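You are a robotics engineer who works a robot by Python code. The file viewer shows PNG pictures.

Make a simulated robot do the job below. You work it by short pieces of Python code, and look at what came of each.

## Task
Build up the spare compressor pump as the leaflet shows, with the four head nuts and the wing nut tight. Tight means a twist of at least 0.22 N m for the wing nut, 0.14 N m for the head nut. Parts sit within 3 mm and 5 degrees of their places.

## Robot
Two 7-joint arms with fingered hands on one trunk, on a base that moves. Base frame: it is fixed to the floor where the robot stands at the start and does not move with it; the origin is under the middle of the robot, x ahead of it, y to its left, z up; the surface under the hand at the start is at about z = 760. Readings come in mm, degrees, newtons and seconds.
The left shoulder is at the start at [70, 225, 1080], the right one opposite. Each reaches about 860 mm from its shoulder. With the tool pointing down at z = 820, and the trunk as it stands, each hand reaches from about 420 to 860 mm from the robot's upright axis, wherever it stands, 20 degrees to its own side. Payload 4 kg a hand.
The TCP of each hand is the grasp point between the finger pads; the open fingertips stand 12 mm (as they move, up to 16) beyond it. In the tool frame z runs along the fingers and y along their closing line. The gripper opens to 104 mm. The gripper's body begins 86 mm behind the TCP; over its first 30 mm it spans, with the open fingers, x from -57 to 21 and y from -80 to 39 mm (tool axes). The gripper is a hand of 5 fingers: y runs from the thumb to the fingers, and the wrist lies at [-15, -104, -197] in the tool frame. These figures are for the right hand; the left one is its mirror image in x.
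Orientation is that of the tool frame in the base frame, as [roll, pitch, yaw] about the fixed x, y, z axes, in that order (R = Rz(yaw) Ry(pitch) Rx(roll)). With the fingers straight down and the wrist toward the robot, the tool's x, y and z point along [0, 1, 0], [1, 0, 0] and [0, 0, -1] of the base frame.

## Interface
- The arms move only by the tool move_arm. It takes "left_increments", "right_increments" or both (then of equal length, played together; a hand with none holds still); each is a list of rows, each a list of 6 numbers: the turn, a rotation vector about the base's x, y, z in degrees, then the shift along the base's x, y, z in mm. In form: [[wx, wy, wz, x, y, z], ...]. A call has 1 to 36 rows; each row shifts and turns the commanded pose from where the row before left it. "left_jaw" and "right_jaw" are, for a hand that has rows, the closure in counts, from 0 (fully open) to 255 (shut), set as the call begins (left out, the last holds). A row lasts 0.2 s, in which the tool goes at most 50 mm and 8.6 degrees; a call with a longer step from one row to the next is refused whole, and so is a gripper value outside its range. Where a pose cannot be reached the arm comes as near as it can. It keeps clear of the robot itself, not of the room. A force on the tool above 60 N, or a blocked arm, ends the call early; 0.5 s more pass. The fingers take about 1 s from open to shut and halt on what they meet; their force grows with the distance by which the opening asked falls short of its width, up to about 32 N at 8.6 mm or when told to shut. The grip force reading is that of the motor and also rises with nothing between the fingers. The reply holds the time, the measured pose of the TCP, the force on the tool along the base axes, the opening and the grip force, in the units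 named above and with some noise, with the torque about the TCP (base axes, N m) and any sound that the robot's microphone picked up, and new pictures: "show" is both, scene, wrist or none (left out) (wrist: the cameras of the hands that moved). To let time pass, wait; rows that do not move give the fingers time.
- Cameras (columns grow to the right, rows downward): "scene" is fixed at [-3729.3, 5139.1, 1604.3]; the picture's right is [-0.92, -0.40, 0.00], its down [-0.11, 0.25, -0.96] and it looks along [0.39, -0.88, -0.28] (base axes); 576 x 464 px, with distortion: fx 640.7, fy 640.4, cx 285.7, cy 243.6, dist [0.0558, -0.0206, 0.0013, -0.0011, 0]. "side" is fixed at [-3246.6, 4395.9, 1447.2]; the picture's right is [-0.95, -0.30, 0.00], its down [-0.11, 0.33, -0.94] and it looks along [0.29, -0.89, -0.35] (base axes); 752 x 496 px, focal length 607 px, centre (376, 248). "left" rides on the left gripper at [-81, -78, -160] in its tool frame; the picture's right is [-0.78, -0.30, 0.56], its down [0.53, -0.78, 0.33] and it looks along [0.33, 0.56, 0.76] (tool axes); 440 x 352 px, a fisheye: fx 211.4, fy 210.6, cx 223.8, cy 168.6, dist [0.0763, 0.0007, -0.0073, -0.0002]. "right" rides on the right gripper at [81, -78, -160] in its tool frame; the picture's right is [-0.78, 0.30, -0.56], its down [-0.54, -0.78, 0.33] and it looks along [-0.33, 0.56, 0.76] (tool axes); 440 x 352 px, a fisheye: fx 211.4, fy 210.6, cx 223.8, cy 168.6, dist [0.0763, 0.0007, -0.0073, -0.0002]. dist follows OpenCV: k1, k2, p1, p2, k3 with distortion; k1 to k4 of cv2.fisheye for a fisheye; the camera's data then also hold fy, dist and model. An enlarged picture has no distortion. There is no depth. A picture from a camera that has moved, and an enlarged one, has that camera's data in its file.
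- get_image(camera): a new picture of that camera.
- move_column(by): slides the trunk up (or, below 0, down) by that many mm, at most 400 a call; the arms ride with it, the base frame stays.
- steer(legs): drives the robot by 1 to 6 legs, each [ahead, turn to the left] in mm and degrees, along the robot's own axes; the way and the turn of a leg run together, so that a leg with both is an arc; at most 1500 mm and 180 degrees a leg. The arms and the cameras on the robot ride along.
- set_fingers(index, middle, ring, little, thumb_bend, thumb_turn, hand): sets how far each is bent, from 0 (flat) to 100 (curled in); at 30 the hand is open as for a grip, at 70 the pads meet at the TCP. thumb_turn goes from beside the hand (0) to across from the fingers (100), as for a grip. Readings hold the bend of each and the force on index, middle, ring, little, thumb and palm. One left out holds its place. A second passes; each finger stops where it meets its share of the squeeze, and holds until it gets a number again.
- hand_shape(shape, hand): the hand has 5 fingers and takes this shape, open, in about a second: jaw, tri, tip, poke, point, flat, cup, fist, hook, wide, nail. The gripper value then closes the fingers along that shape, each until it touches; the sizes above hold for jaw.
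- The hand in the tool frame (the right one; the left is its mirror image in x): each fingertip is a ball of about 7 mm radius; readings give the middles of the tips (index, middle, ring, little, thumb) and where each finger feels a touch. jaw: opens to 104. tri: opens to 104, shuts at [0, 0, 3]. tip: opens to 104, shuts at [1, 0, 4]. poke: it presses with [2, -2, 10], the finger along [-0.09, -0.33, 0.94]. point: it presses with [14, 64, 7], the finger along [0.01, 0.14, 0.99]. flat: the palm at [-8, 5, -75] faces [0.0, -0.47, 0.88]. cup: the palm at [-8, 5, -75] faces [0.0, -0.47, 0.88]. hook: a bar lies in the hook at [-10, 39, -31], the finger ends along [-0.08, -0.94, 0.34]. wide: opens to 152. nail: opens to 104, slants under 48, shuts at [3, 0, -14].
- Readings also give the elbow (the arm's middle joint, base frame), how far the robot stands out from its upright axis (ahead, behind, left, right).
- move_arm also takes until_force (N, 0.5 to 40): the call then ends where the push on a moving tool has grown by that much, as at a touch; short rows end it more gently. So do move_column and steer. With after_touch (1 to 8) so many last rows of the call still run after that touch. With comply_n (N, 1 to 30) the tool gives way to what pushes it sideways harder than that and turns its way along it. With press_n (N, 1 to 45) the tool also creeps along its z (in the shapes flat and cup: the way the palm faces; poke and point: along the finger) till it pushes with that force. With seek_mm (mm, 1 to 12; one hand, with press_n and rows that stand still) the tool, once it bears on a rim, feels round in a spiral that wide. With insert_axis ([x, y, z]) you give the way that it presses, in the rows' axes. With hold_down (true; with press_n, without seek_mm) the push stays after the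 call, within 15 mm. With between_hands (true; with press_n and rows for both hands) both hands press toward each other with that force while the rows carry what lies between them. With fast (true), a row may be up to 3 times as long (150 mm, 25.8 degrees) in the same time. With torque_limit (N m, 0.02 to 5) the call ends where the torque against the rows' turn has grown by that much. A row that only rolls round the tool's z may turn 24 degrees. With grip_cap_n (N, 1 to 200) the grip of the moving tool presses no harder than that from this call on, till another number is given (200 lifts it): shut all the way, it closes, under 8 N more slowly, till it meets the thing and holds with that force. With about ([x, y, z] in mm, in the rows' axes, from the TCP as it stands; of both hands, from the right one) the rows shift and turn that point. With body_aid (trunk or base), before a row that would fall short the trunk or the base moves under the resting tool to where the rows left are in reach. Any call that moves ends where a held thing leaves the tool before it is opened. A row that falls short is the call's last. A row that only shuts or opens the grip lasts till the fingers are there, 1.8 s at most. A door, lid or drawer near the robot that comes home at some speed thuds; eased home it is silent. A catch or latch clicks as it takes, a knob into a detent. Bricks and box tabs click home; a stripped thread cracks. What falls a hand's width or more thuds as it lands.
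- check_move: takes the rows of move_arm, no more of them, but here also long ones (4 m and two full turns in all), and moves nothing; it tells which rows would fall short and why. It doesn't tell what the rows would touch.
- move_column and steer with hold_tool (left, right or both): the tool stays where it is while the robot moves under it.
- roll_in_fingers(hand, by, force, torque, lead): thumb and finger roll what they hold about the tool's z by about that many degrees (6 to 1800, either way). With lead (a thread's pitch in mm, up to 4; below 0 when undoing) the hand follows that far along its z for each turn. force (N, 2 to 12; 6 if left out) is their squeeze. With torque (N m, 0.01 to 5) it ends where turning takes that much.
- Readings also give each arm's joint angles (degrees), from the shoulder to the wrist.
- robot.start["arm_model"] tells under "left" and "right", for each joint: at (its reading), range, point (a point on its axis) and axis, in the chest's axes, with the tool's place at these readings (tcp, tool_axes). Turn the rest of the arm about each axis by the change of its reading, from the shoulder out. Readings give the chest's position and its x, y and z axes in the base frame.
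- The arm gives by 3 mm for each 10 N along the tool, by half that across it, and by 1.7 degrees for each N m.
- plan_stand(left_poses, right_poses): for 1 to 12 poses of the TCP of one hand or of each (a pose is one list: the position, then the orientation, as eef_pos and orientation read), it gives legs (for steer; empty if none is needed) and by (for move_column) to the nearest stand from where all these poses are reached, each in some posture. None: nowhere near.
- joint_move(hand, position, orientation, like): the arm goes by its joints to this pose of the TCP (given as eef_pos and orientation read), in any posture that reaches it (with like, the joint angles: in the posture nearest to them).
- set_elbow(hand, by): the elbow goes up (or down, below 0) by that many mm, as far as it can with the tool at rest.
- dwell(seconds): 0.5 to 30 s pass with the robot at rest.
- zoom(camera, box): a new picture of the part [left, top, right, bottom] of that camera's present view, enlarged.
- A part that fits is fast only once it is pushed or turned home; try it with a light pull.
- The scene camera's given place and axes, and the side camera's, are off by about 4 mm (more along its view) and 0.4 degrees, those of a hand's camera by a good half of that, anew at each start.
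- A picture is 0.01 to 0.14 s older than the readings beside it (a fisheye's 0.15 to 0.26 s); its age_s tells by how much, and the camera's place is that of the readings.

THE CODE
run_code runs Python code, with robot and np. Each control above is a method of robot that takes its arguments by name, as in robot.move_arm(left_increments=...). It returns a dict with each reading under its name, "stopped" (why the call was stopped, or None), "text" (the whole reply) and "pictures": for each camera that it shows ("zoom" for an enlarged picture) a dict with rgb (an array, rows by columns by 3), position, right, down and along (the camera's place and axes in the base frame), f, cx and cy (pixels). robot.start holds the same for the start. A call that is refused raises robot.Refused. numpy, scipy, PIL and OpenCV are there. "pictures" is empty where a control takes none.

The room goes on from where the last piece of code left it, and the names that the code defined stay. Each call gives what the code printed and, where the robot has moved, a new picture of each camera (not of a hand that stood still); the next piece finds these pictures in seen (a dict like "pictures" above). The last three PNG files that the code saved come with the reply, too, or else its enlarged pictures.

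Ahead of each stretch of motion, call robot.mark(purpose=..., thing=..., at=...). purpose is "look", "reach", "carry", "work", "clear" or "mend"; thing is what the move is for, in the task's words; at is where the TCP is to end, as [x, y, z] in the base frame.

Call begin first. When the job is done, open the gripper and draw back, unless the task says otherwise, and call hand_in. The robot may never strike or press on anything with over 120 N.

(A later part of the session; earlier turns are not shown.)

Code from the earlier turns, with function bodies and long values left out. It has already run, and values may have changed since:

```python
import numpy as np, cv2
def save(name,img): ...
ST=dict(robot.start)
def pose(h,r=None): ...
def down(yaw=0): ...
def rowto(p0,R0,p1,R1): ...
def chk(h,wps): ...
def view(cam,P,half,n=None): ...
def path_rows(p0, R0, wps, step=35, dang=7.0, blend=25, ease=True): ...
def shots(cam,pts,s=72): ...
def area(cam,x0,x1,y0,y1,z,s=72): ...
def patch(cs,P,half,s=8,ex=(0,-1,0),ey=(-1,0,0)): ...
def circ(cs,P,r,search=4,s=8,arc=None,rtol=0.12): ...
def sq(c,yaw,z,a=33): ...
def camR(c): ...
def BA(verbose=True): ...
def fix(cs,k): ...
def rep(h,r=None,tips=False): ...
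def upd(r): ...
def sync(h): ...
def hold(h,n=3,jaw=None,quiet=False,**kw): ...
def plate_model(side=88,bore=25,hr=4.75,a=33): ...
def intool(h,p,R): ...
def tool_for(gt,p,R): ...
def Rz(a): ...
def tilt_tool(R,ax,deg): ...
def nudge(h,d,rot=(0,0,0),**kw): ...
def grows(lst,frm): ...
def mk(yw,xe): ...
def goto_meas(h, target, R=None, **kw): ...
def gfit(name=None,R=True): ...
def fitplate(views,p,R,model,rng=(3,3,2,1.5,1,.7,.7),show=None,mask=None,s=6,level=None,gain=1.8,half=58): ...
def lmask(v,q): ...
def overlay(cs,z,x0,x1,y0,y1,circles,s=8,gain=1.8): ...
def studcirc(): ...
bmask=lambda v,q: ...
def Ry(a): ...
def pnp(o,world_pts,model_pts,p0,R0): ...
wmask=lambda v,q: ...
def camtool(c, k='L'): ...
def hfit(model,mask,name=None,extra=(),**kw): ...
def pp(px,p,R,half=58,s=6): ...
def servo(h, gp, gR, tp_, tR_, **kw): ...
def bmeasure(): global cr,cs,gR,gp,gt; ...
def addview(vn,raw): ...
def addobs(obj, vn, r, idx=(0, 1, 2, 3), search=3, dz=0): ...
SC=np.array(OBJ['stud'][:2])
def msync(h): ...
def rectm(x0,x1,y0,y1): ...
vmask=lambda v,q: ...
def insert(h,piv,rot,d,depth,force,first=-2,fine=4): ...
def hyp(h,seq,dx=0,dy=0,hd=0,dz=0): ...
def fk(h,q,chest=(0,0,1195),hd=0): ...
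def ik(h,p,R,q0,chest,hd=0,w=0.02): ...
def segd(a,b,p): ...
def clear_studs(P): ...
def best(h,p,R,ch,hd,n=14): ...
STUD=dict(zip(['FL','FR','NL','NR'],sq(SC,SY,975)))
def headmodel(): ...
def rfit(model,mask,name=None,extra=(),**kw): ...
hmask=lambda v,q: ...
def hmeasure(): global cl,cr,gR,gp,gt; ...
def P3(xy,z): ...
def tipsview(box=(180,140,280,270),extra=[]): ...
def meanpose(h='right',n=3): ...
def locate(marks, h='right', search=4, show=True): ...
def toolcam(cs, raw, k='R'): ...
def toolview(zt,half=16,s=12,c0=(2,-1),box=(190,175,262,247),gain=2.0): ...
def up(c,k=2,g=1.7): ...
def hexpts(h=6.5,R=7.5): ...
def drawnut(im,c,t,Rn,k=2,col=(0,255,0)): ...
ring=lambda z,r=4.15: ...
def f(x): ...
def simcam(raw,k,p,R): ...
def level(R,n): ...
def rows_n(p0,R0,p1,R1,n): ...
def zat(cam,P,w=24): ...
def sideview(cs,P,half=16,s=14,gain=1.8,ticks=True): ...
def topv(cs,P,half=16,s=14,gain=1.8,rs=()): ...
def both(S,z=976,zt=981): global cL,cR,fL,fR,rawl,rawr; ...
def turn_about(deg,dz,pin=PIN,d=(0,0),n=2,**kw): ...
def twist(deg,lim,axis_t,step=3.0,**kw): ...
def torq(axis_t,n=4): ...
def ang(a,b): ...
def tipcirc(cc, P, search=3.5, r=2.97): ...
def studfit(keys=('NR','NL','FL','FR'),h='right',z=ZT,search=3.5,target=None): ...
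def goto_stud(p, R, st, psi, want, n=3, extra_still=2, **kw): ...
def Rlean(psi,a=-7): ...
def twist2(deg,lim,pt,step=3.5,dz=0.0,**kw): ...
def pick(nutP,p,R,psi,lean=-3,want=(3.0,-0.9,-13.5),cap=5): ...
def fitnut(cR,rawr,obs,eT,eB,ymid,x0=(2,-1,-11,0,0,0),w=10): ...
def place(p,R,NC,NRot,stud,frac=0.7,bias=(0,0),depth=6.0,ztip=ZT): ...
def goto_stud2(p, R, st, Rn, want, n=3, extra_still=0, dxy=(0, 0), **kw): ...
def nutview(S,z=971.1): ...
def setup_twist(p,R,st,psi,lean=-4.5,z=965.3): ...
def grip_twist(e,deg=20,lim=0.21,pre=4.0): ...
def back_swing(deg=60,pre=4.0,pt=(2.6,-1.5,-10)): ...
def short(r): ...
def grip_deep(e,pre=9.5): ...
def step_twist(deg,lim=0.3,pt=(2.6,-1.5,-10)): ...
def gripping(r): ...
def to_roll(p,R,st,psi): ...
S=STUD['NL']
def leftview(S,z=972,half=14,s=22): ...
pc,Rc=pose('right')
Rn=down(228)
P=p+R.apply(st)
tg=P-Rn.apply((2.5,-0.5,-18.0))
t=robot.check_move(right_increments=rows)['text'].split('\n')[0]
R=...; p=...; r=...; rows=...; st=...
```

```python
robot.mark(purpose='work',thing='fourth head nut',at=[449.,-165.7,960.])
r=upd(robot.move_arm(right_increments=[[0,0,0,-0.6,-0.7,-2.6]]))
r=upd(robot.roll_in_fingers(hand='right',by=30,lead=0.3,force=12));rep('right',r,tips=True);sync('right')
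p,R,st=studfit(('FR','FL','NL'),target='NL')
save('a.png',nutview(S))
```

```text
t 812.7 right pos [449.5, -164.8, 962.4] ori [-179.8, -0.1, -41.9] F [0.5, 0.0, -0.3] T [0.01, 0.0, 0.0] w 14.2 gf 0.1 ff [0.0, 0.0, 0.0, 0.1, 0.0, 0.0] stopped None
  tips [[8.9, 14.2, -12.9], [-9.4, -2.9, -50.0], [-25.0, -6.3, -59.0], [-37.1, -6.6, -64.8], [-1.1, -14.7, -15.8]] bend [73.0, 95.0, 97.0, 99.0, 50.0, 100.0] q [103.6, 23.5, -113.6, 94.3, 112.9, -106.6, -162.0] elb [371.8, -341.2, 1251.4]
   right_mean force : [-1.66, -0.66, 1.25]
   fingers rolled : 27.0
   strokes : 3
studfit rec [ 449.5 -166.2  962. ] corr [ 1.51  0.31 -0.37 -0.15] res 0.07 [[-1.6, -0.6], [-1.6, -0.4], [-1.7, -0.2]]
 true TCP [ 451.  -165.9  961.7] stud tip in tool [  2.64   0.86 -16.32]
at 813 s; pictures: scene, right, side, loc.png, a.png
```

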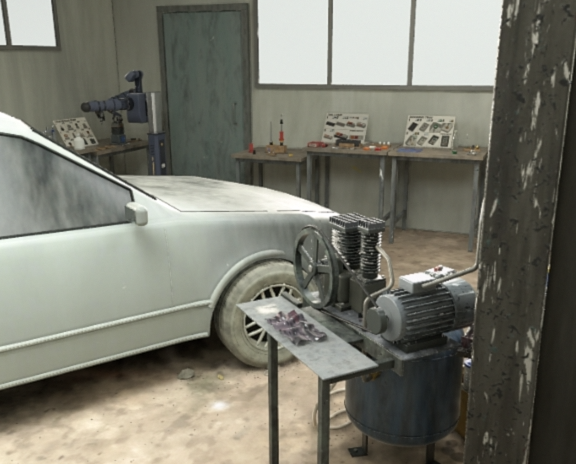

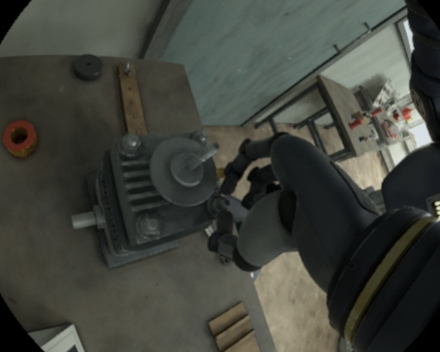

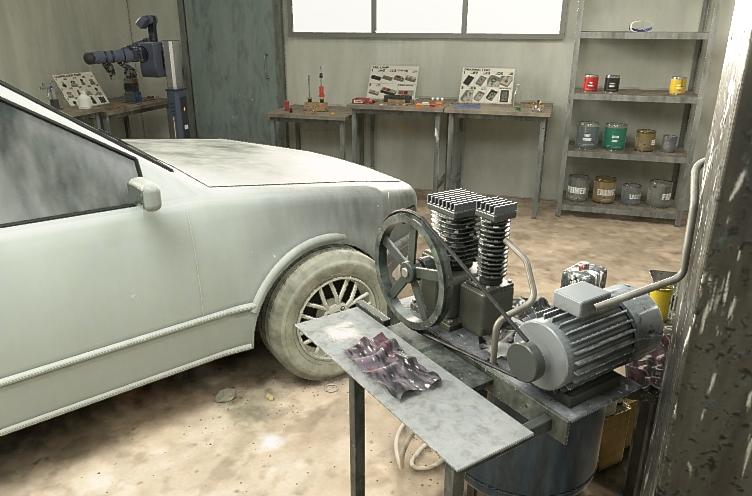

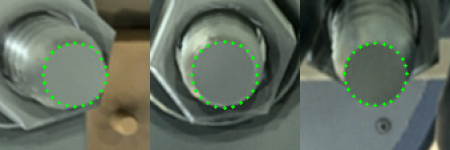

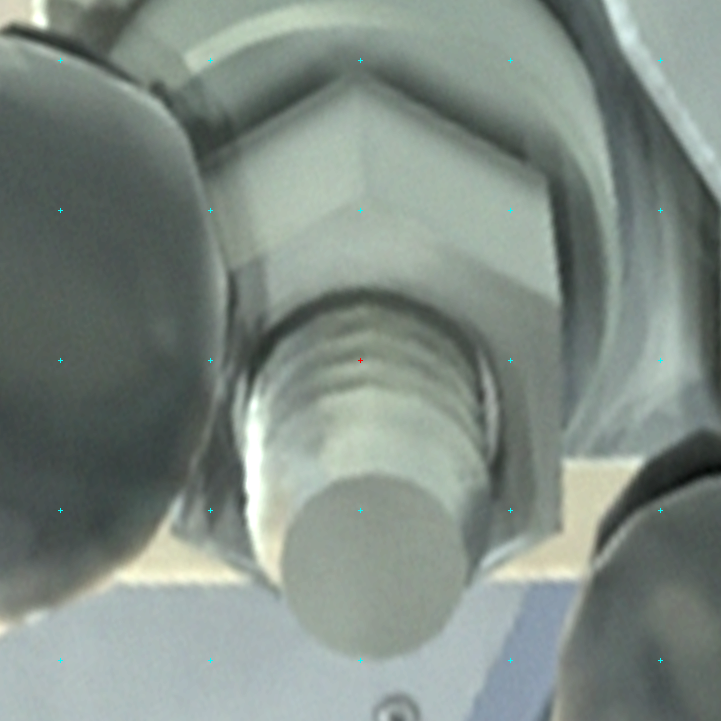

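```python
r=upd(robot.move_arm(right_increments=[[0,0,0,-0.7,-0.8,-1.7]]))
r=upd(robot.roll_in_fingers(hand='right',by=40,lead=0.3,force=12));rep('right',r,tips=True);sync('right')
p,R,st=studfit(('FR','FL','NL'),target='NL')
save('a.png',nutview(S))
```

```text
t 820.7 right pos [449.3, -167.5, 960.6] ori [-179.8, -0.1, -41.9] F [-0.1, 0.2, -0.3] T [0.01, 0.0, 0.02] w 16.0 gf 0.1 ff [0.1, 0.0, 0.1, 0.1, 0.0, 0.1] stopped it turns too hard, or the strokes slip, at about 0.22 N m
  tips [[8.2, 14.6, -13.0], [-7.8, -3.3, -51.2], [-25.1, -5.9, -58.4], [-36.9, -6.5, -64.6], [-1.0, -16.2, -15.1]] bend [73.0, 95.0, 97.0, 98.0, 50.0, 100.0] q [103.4, 23.8, -113.7, 94.8, 112.7, -106.4, -161.8] elb [366.2, -341.3, 1254.2]
   right_mean force : [-0.5, 1.24, 1.66]
   fingers rolled : 42.0
   strokes : 2
studfit rec [ 448.5 -166.5  959.7] corr [ 0.7  -0.91 -0.06 -0.02] res 0.07 [[-0.7, 0.8], [-0.8, 0.9], [-0.7, 1.0]]
 true TCP [ 449.2 -167.4  959.7] stud tip in tool [  2.91  -1.36 -18.32]
at 821 s; pictures: scene, side, loc.png, a.png
```

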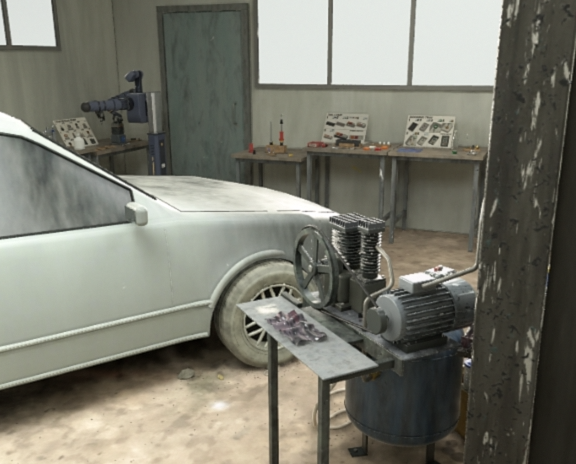

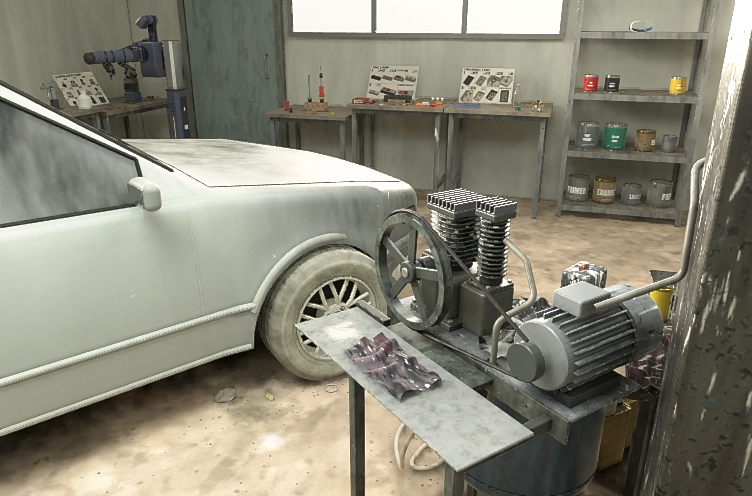

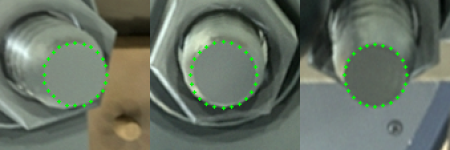

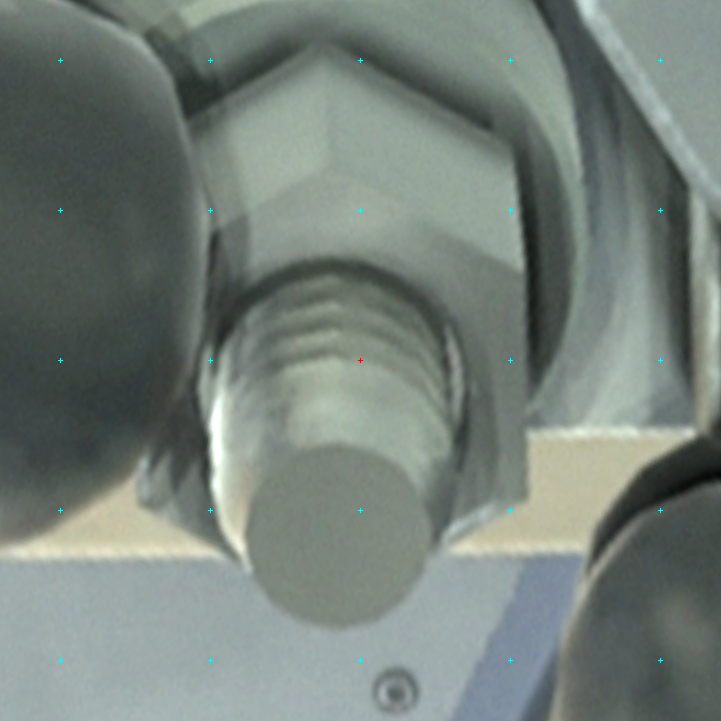

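```python
def orbit(p,R,a0,a1,psi1,key,zend=962.5,zt=988,rad=58):
    Rn=down(psi1);tg=P3(STUD[key],zend)-Rn.apply((2.5,-0.5,0))
    psi0=(R.as_euler('xyz',degrees=True)[2]-90);psi0+=360*round((a0+90-psi0)/360)
    wps=[(P3(p,zt-3),R)]
    n=int(abs(a1-a0)//30)
    for i in range(1,n):
        u=i/n;a=np.radians(a0+(a1-a0)*u)
        wps.append((P3(np.array(SC[:2])+rad*np.array([np.cos(a),np.sin(a)]),zt),down(psi0+(psi1-psi0)*u)))
    wps+=[(P3(tg,zt-3),Rn),(tg,Rn)]
    rows=path_rows(p,R,wps,step=25,dang=8,blend=9)+[[0.]*6]*2
    return rows,tg,Rn
rows,tg,Rn=orbit(p,R,135,45,130,'FL')
t=robot.check_move(right_increments=rows)['text'].split('\n')[0];print(len(rows),t);print(np.round(np.cumsum(rows,0)[:,3:]+p,0).tolist())
```

```text
19 every row is in reach
[[449.0, -167.0, 967.0], [450.0, -167.0, 982.0], [454.0, -163.0, 986.0], [459.0, -157.0, 986.0], [464.0, -152.0, 987.0], [469.0, -147.0, 988.0], [475.0, -145.0, 988.0], [482.0, -145.0, 988.0], [489.0, -145.0, 988.0], [496.0, -145.0, 988.0], [502.0, -146.0, 988.0], [506.0, -151.0, 987.0], [511.0, -156.0, 986.0], [515.0, -161.0, 986.0], [519.0, -165.0, 983.0], [520.0, -166.0, 970.0], [520.0, -166.0, 962.0], [520.0, -166.0, 962.0], [520.0, -166.0, 962.0]]
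at 821 s; pictures: scene, side
```

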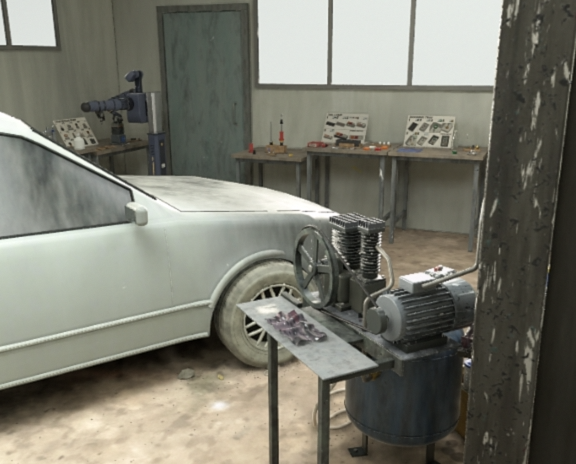

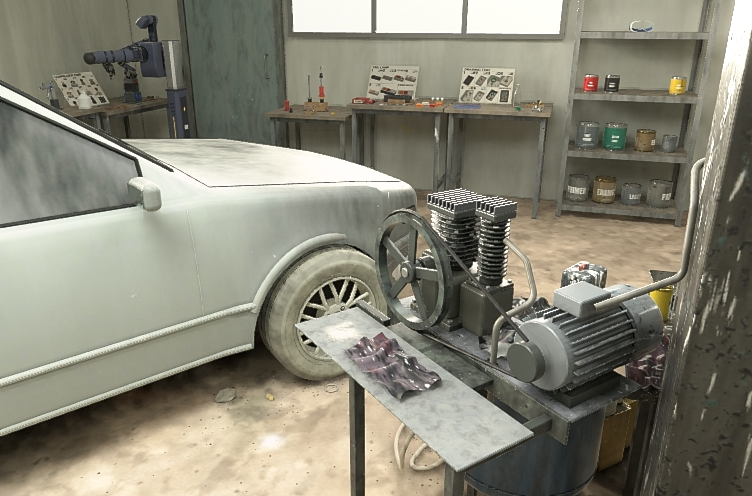

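```python
robot.mark(purpose='work',thing='second head nut',at=[float(tg[0]),float(tg[1]),960.])
r=upd(robot.move_arm(right_increments=rows,right_jaw=205));rep('right',r);sync('right')
S=STUD['FL']
p,R,st=studfit(('NR','FR','FL'),target='FL')
save('a.png',nutview(S))
```

```text
t 824.7 right pos [519.5, -166.2, 964.2] ori [180.0, -0.2, -139.7] F [-0.8, 0.4, 0.6] T [-0.01, 0.03, -0.02] w 20.0 gf 0.0 ff [0.0, 0.0, 0.1, 0.0, 0.1, 0.0] stopped None
   right_mean force : [0.28, -0.18, -0.47]
   right joints allow a turn about the tool's z of : [80.0, -90.0]
studfit rec [ 520.  -167.2  961.6] corr [ 1.36 -0.34  0.41  2.93] res 1.86 [[1.2, -0.2], [0.7, 0.0], [-4.3, 2.5]]
 true TCP [ 521.4 -167.6  962. ] stud tip in tool [  2.75   4.35 -16.01]
at 825 s; pictures: scene, right, side, loc.png, a.png
```

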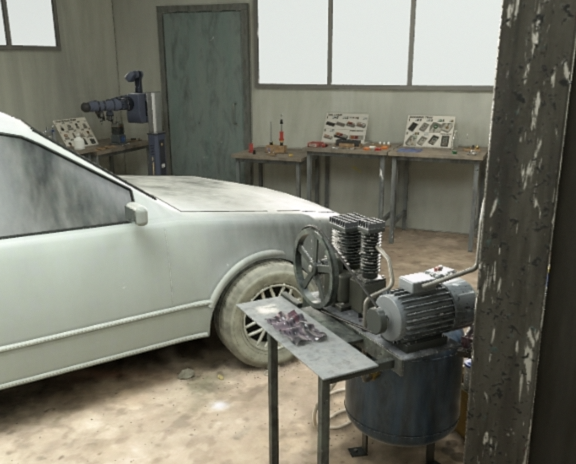

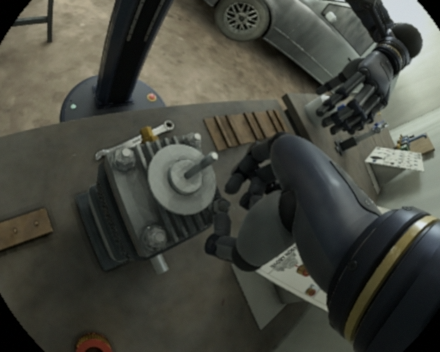

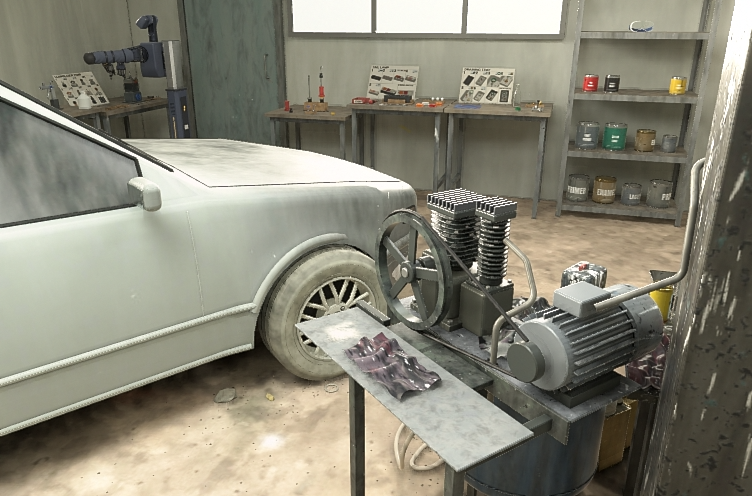

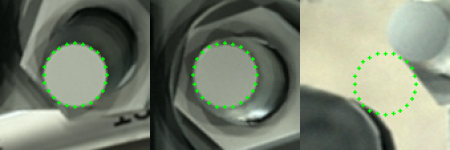

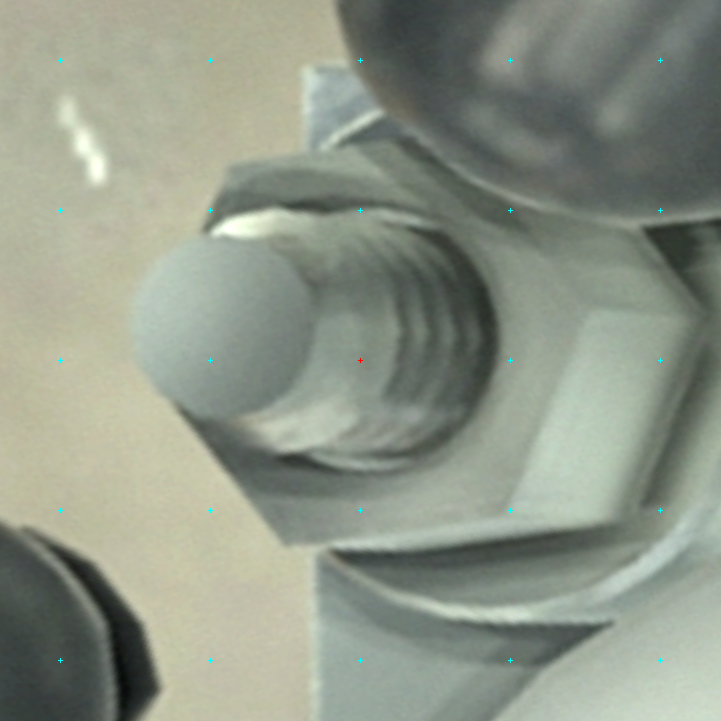

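```python
p,R,st=studfit(('NR','FR'),target='FL')
def nutang(S,z=971.3,half=12,s=20,show=True):
    cc=fix(area('right',S[0]-12,S[0]+12,S[1]-12,S[1]+12,z),'R')
    im=topv(cc,P3(S,z),half=half,s=s,gain=1.8)
    return im
save('a.png',np.hstack([nutang(STUD['NR']),nutang(STUD['FR']),nutang(STUD['NL'])]))
```

```text
studfit rec [ 520.  -167.2  961.6] corr [-0.72 -0.23  1.01  0.16] res 0.1 [[1.2, -0.2], [0.7, 0.0]]
 true TCP [ 519.3 -167.5  962.6] stud tip in tool [  0.96   0.68 -15.4 ]
at 825 s; pictures: loc.png, a.png
```

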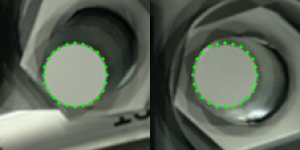

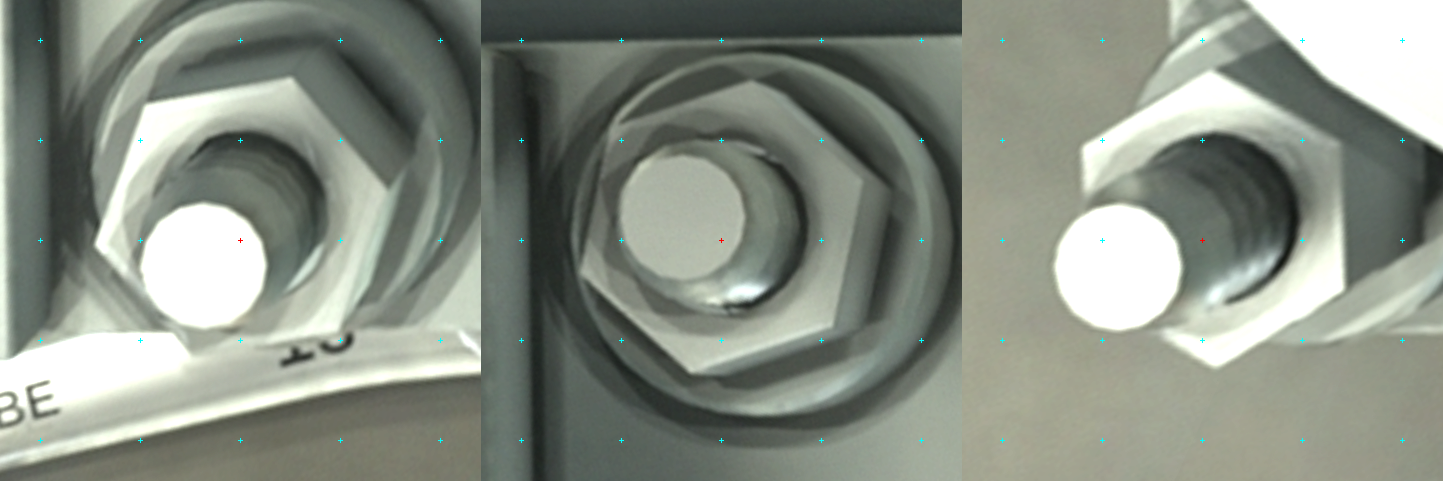

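```python
def firm_roll(p,R,st,key,others,by=40):
    d=R.apply(st-np.array([2.5,-0.5,-18.0]))
    r=upd(robot.move_arm(right_increments=[[0.,0.,0.]+[float(x) for x in d]]))
    r=upd(robot.roll_in_fingers(hand='right',by=by,lead=0.3,force=12));rep('right',r,tips=True);sync('right')
    p,R,st=studfit(others,target=key)
    save('a.png',nutview(STUD[key]));return p,R,st
p,R,st=firm_roll(p,R,st,'FL',('NR','FR'))
```

```text
t 834.7 right pos [519.7, -163.8, 962.8] ori [-180.0, 0.0, -140.1] F [0.5, 0.6, 0.1] T [0.02, -0.02, 0.0] w 12.7 gf 0.0 ff [0.0, 0.0, 0.0, 0.0, 0.1, 0.0] stopped None
  tips [[9.4, 12.6, -12.7], [-8.0, -3.4, -51.1], [-25.4, -6.1, -58.9], [-36.2, -7.5, -64.9], [-2.5, -15.2, -15.1]] bend [73.0, 95.0, 97.0, 98.0, 50.0, 100.0] q [99.2, 35.5, -111.0, 75.4, 138.9, -81.2, -100.1] elb [344.7, -400.5, 1226.3]
   right_mean force : [0.14, 0.28, 1.72]
   fingers rolled : 46.0
   strokes : 3
studfit rec [ 519.6 -165.1  962.1] corr [-0.01 -0.4   0.01  0.08] res 0.01 [[0.1, 0.4], [0.1, 0.5]]
 true TCP [ 519.6 -165.5  962.1] stud tip in tool [  2.37  -0.67 -15.93]
at 835 s; pictures: scene, right, side, loc.png, a.png
```

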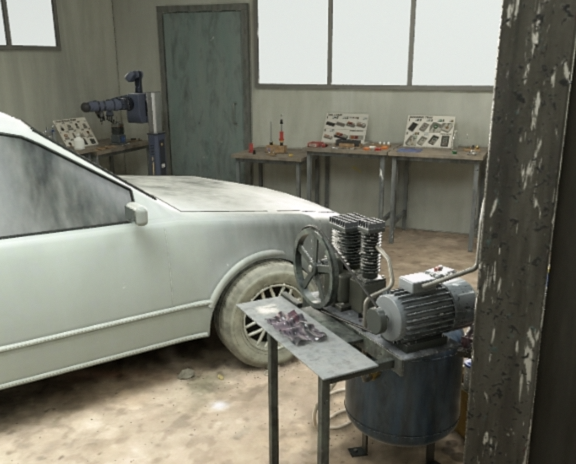

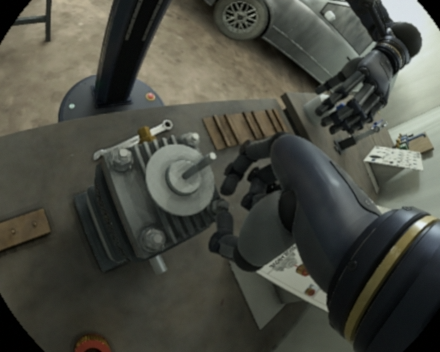

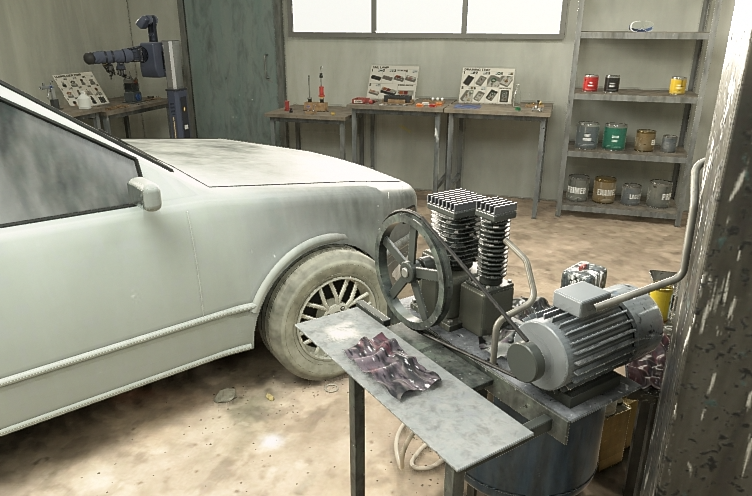

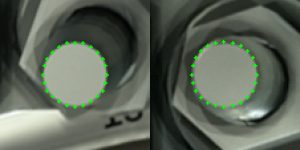

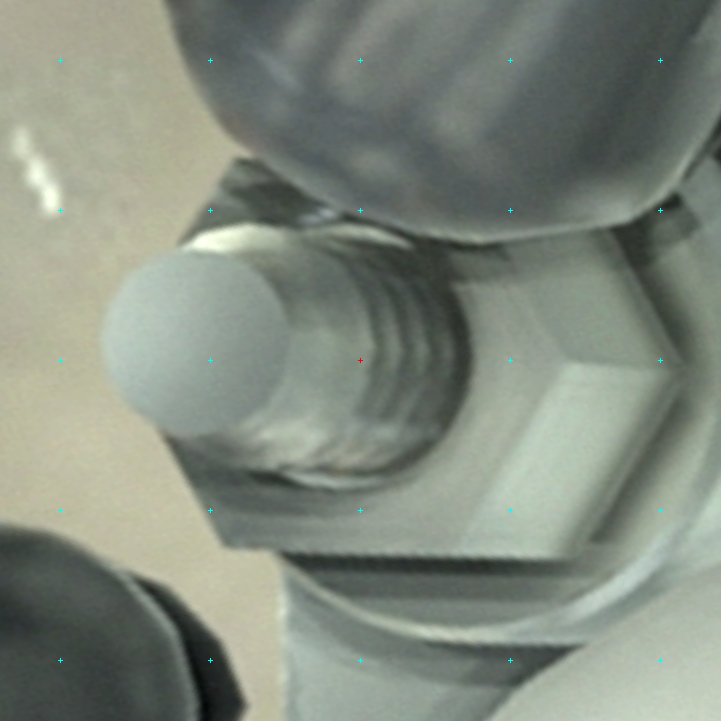

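```python
def firm_roll2(p,R,st,key,others,psi,by=60,zt=-18.3):
    P=p+R.apply(st);Rn=down(psi);tg=P-Rn.apply((2.5,-0.5,zt))
    n=max(1,int(np.ceil(np.degrees((Rn*R.inv()).magnitude())/8)))
    r=upd(robot.move_arm(right_increments=rows_n(p,R,tg,Rn,n)))
    r=upd(robot.roll_in_fingers(hand='right',by=by,lead=0.3,force=12));rep('right',r,tips=True);sync('right')
    p,R,st=studfit(others,target=key)
    save('a.png',nutview(STUD[key]));return p,R,st
p,R,st=firm_roll2(p,R,st,'FL',('NR','FR'),122,by=45)
```

```text
t 848.4 right pos [519.7, -164.4, 963.8] ori [179.7, 0.0, -147.8] F [-0.8, 0.4, -0.3] T [0.0, -0.02, 0.01] w 15.0 gf 0.0 ff [0.0, 0.1, 0.1, 0.0, 0.0, 0.0] stopped None
  tips [[8.6, 13.9, -13.7], [-8.2, -2.9, -50.1], [-25.1, -5.8, -57.8], [-37.0, -6.7, -63.9], [-1.3, -15.2, -14.4]] bend [73.0, 95.0, 97.0, 98.0, 50.0, 100.0] q [99.9, 37.9, -111.8, 78.2, 139.5, -76.0, -94.2] elb [338.8, -411.6, 1227.7]
   right_mean force : [0.64, 0.11, 1.57]
   fingers rolled : 56.0
   strokes : 5
studfit rec [ 520.9 -164.6  963.1] corr [-0.87 -1.19 -0.41  0.08] res 0.04 [[0.8, 1.3], [1.0, 1.4]]
 true TCP [ 520.  -165.8  962.7] stud tip in tool [  2.5   -0.48 -15.3 ]
at 848 s; pictures: scene, right, side, loc.png, a.png
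```

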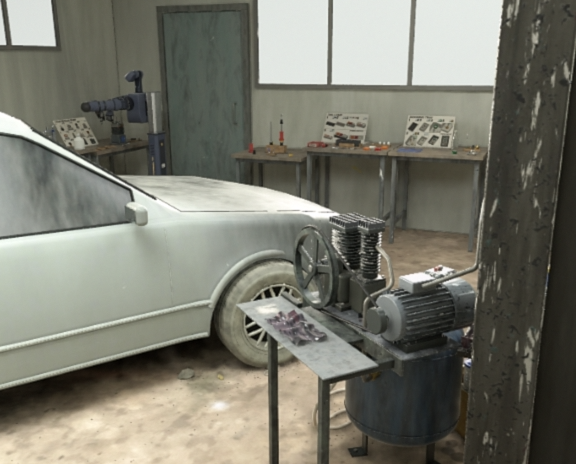

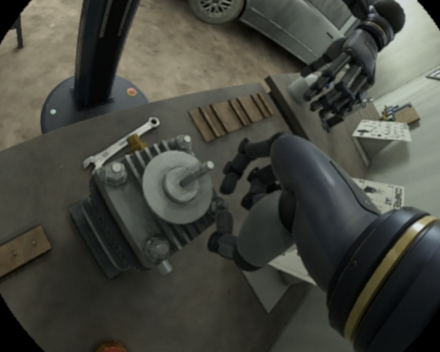

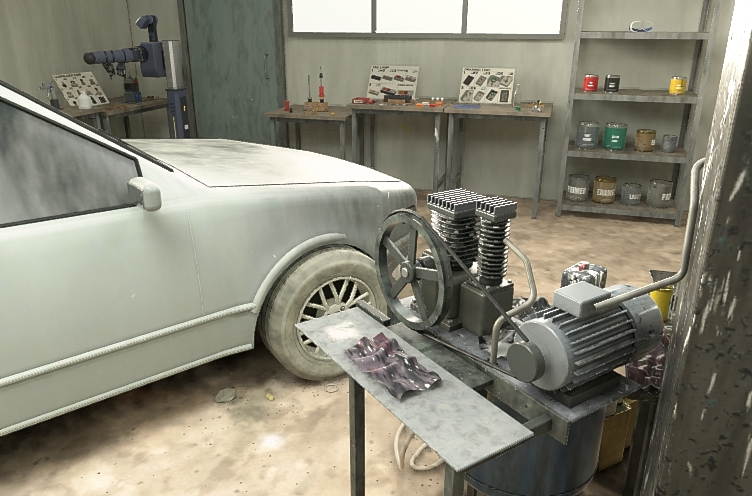

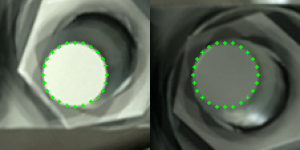

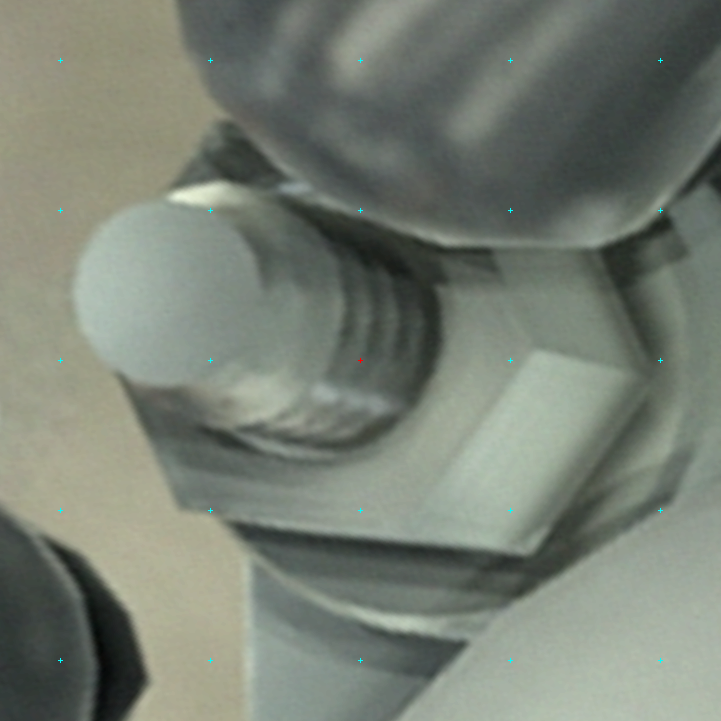

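```python
rows,tg,Rn=orbit(p,R,45,-45,58,'FR')
t=robot.check_move(right_increments=rows)['text'].split('\n')[0];print(len(rows),t)
nlv=nutang(STUD['NL'])
if 'every row' in t:
    robot.mark(purpose='work',thing='third head nut',at=[float(tg[0]),float(tg[1]),960.])
    r=upd(robot.move_arm(right_increments=rows,right_jaw=205));rep('right',r);sync('right')
    p,R,st=studfit(('NR','NL'),target='FR')
    save('a.png',nutview(STUD['FR']));save('b.png',np.hstack([nlv,nutang(STUD['NL']),nutang(STUD['NR'])]))
```

```text
14 every row is in reach
t 851.4 right pos [520.5, -233.4, 962.2] ori [179.7, -0.1, 147.8] F [-0.2, -0.9, -0.1] T [0.0, -0.02, 0.01] w 20.5 gf 0.0 ff [0.1, 0.0, 0.0, 0.0, 0.1, 0.0] stopped None
   right_mean force : [-0.1, 0.0, 0.31]
   right joints allow a turn about the tool's z of : [20.0, -160.0]
studfit rec [ 521.3 -233.3  960.4] corr [-1.63  0.61  1.62 -0.07] res 0.16 [[1.1, -0.8], [1.2, -1.6]]
 true TCP [ 519.7 -232.7  962. ] stud tip in tool [  0.16  -1.12 -15.99]
at 851 s; pictures: scene, right, side, loc.png, a.png, b.png
```

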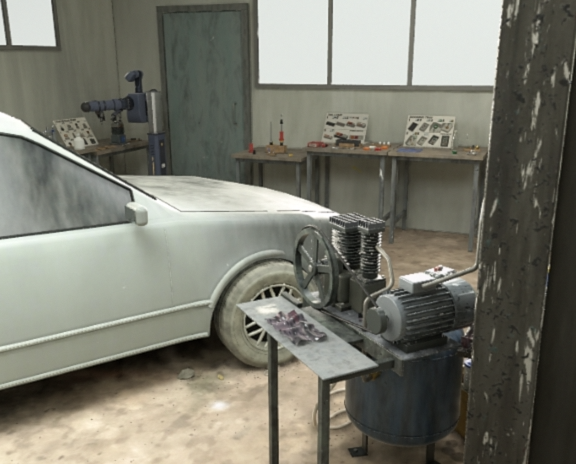

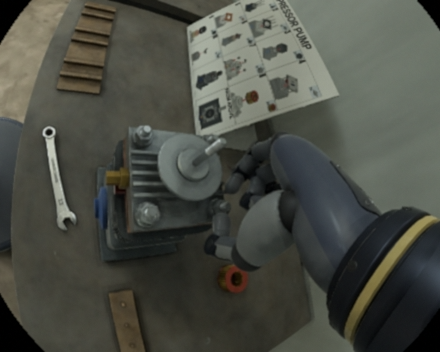

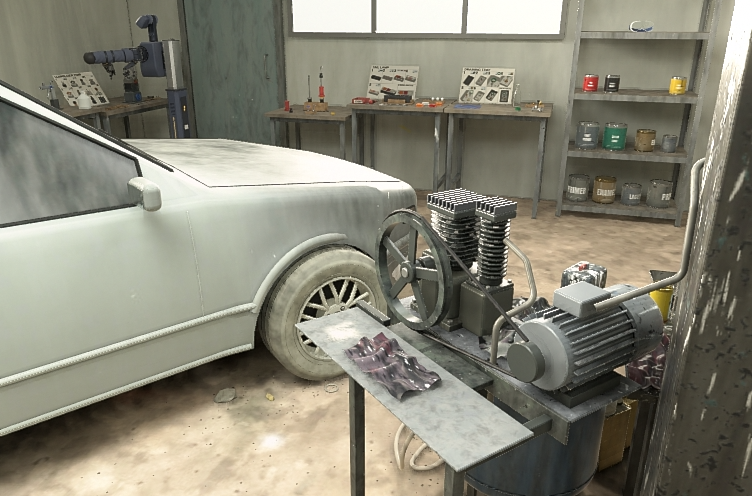

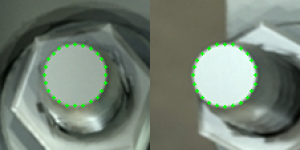

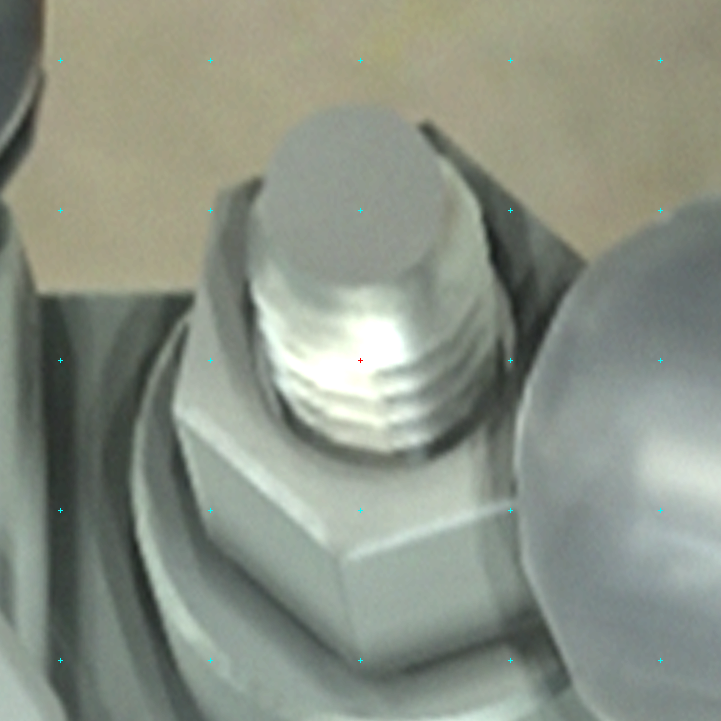

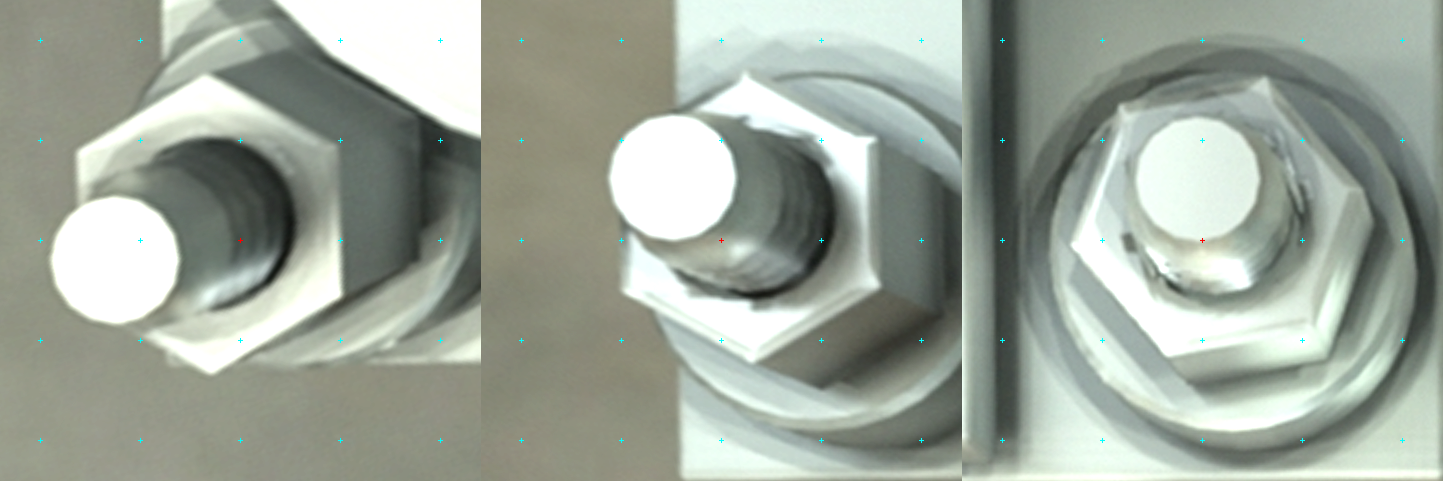

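```python
p,R,st=firm_roll2(p,R,st,'FR',('NR','NL'),63,by=40)
```

```text
t 867.5 right pos [524.5, -234.3, 962.9] ori [180.0, 0.3, 153.0] F [0.3, -0.1, -0.2] T [-0.01, -0.01, 0.03] w 14.0 gf 0.0 ff [0.0, 0.1, 0.0, 0.0, 0.0, 0.0] stopped it turns too hard, or the strokes slip, at about 0.54 N m
  tips [[6.5, 15.0, -13.3], [-9.1, -2.9, -50.7], [-25.1, -4.5, -57.9], [-37.3, -7.4, -65.2], [-0.2, -15.1, -15.0]] bend [73.0, 95.0, 97.0, 99.0, 50.0, 100.0] q [109.2, 60.2, -120.6, 101.7, 118.6, -42.4, -37.1] elb [239.6, -499.8, 1241.9]
   right_mean force : [0.74, 0.62, 1.36]
   fingers rolled : 21.0
   strokes : 6
studfit rec [ 523.  -237.1  963.8] corr [-0.52  2.27 -0.45 -0.14] res 0.04 [[0.6, -2.1], [0.7, -1.9]]
 true TCP [ 522.4 -234.9  963.3] stud tip in tool [  3.65  -0.51 -14.7 ]
at 868 s; pictures: scene, right, side, loc.png, a.png
```

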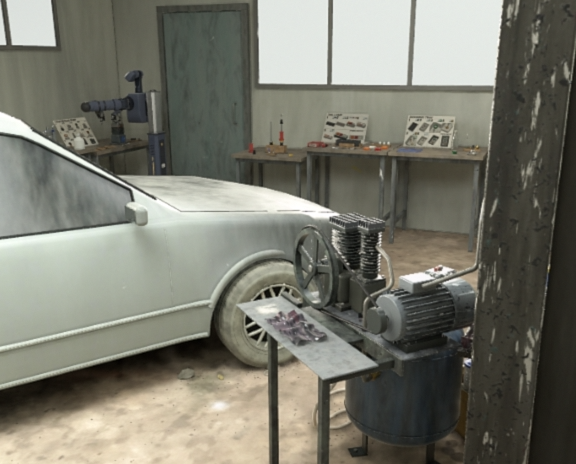

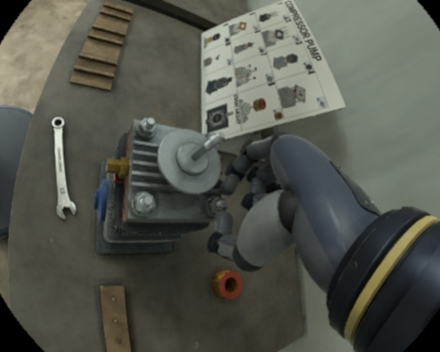

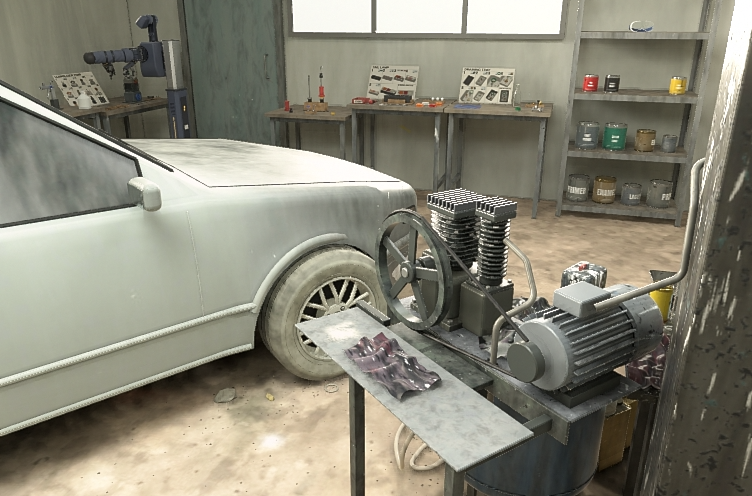

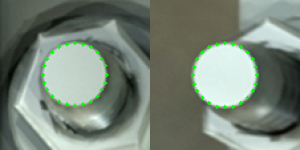

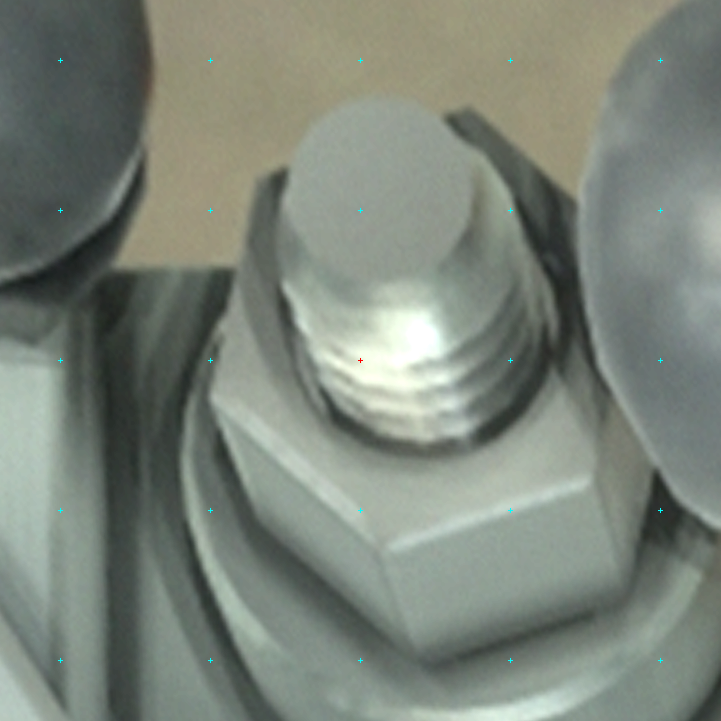

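```python
SPC=np.array([357.5,-147,762.])
TH={'FR':48.1,'FL':25.3,'NL':1.1,'NR':40.2}
def wpose(key,u,z=961):
    return (P3(STUD[key][:2]+69*np.array([np.cos(np.radians(u)),np.sin(np.radians(u))]),z),down(u-90))
cands={'pick':[(SPC+[0,0,120],down(15.7)),(SPC,down(15.7))]}
for key,u in [('NL',104.6),('NL',164.6),('FL',68.8),('FR',31.6),('FR',271.6),('NR',143.7),('NR',203.7)]:
    cands[key+str(u)]=[wpose(key,u,1010),wpose(key,u),wpose(key,u-25)]
for h in ('left','right'):
    for dx,dy,hd in [(0,0,0),(-80,0,0),(-60,0,-20),(-80,0,-30)] if h=='left' else [(0,0,0),(-80,0,0),(-120,0,0)]:
        out=[]
        for k,seq in cands.items():
            t=hyp(h,seq,dx,dy,hd,0)
            out.append(k+(':ok' if 'every row' in t else ':alt' if 'another posture' in t else ':NO'))
        print(h,(dx,dy,hd),out)
print(ST['robot x, y, heading'],ST['chest position'],ST['stands out'])
```

```text
left (0, 0, 0) ['pick:ok', 'NL104.6:ok', 'NL164.6:alt', 'FL68.8:ok', 'FR31.6:ok', 'FR271.6:NO', 'NR143.7:alt', 'NR203.7:NO']
left (-80, 0, 0) ['pick:ok', 'NL104.6:ok', 'NL164.6:alt', 'FL68.8:ok', 'FR31.6:NO', 'FR271.6:NO', 'NR143.7:alt', 'NR203.7:NO']
left (-60, 0, -20) ['pick:ok', 'NL104.6:ok', 'NL164.6:ok', 'FL68.8:ok', 'FR31.6:ok', 'FR271.6:NO', 'NR143.7:ok', 'NR203.7:alt']
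left (-80, 0, -30) ['pick:ok', 'NL104.6:ok', 'NL164.6:ok', 'FL68.8:ok', 'FR31.6:ok', 'FR271.6:NO', 'NR143.7:ok', 'NR203.7:alt']
right (0, 0, 0) ['pick:alt', 'NL104.6:ok', 'NL164.6:ok', 'FL68.8:ok', 'FR31.6:ok', 'FR271.6:ok', 'NR143.7:ok', 'NR203.7:ok']
right (-80, 0, 0) ['pick:ok', 'NL104.6:ok', 'NL164.6:ok', 'FL68.8:ok', 'FR31.6:ok', 'FR271.6:alt', 'NR143.7:ok', 'NR203.7:ok']
right (-120, 0, 0) ['pick:ok', 'NL104.6:ok', 'NL164.6:ok', 'FL68.8:ok', 'FR31.6:ok', 'FR271.6:NO', 'NR143.7:ok', 'NR203.7:ok']
[-2.6, 2.1, -0.1] [-2.1, -1.2, 1191.3] [591.0, 270.0, 555.0, 579.0]
at 868 s; pictures: scene, side
```

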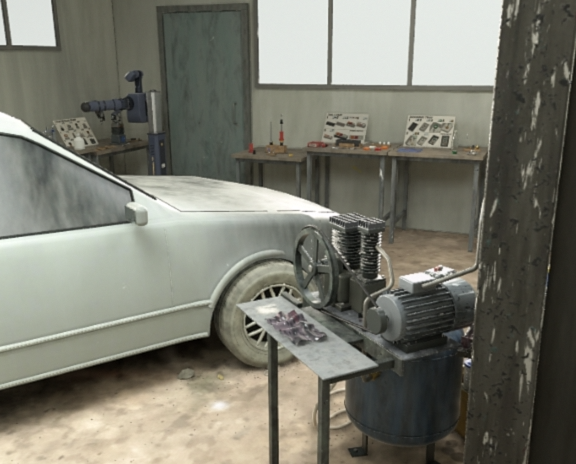

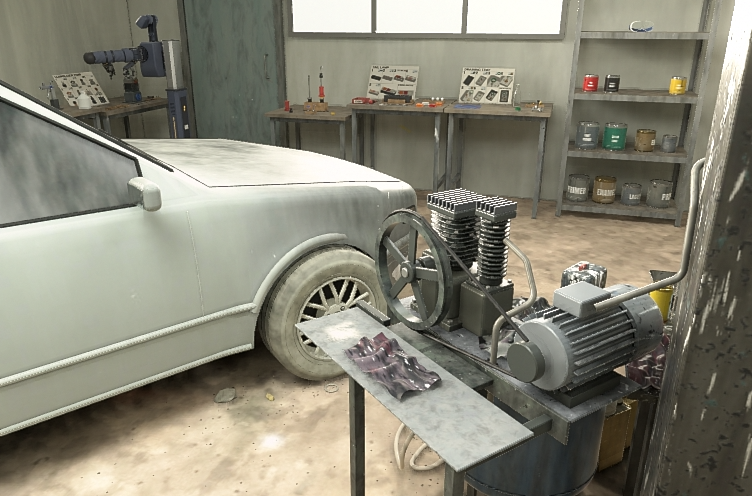

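```python
rows,tg,Rn=orbit(p,R,-45,-135,-48,'NR')
t=robot.check_move(right_increments=rows)['text'].split('\n')[0];print(len(rows),t)
if 'every row' in t:
    robot.mark(purpose='work',thing='first head nut',at=[float(tg[0]),float(tg[1]),960.])
    r=upd(robot.move_arm(right_increments=rows,right_jaw=205));rep('right',r);sync('right')
    p,R,st=studfit(('FL','NL','NR'),target='NR')
    save('a.png',nutview(STUD['NR']))
```

```text
20 every row is in reach
t 871.8 right pos [452.3, -234.6, 961.8] ori [179.9, 0.3, 42.4] F [-0.8, -0.5, -0.7] T [-0.02, 0.01, -0.01] w 20.9 gf 0.1 ff [0.1, 0.0, 0.0, 0.0, 0.1, 0.1] stopped None
   right_mean force : [-0.39, -0.12, 0.16]
   right joints allow a turn about the tool's z of : [50.0, -280.0]
studfit rec [ 451.9 -236.3  961.8] corr [ 0.74  1.19 -0.74 -0.  ] res 0.13 [[-0.4, -1.5], [-0.9, -1.4], [-0.7, -1.7]]
 true TCP [ 452.7 -235.1  961.1] stud tip in tool [  0.74  -0.29 -16.92]
at 872 s; pictures: scene, right, side, loc.png, a.png
```

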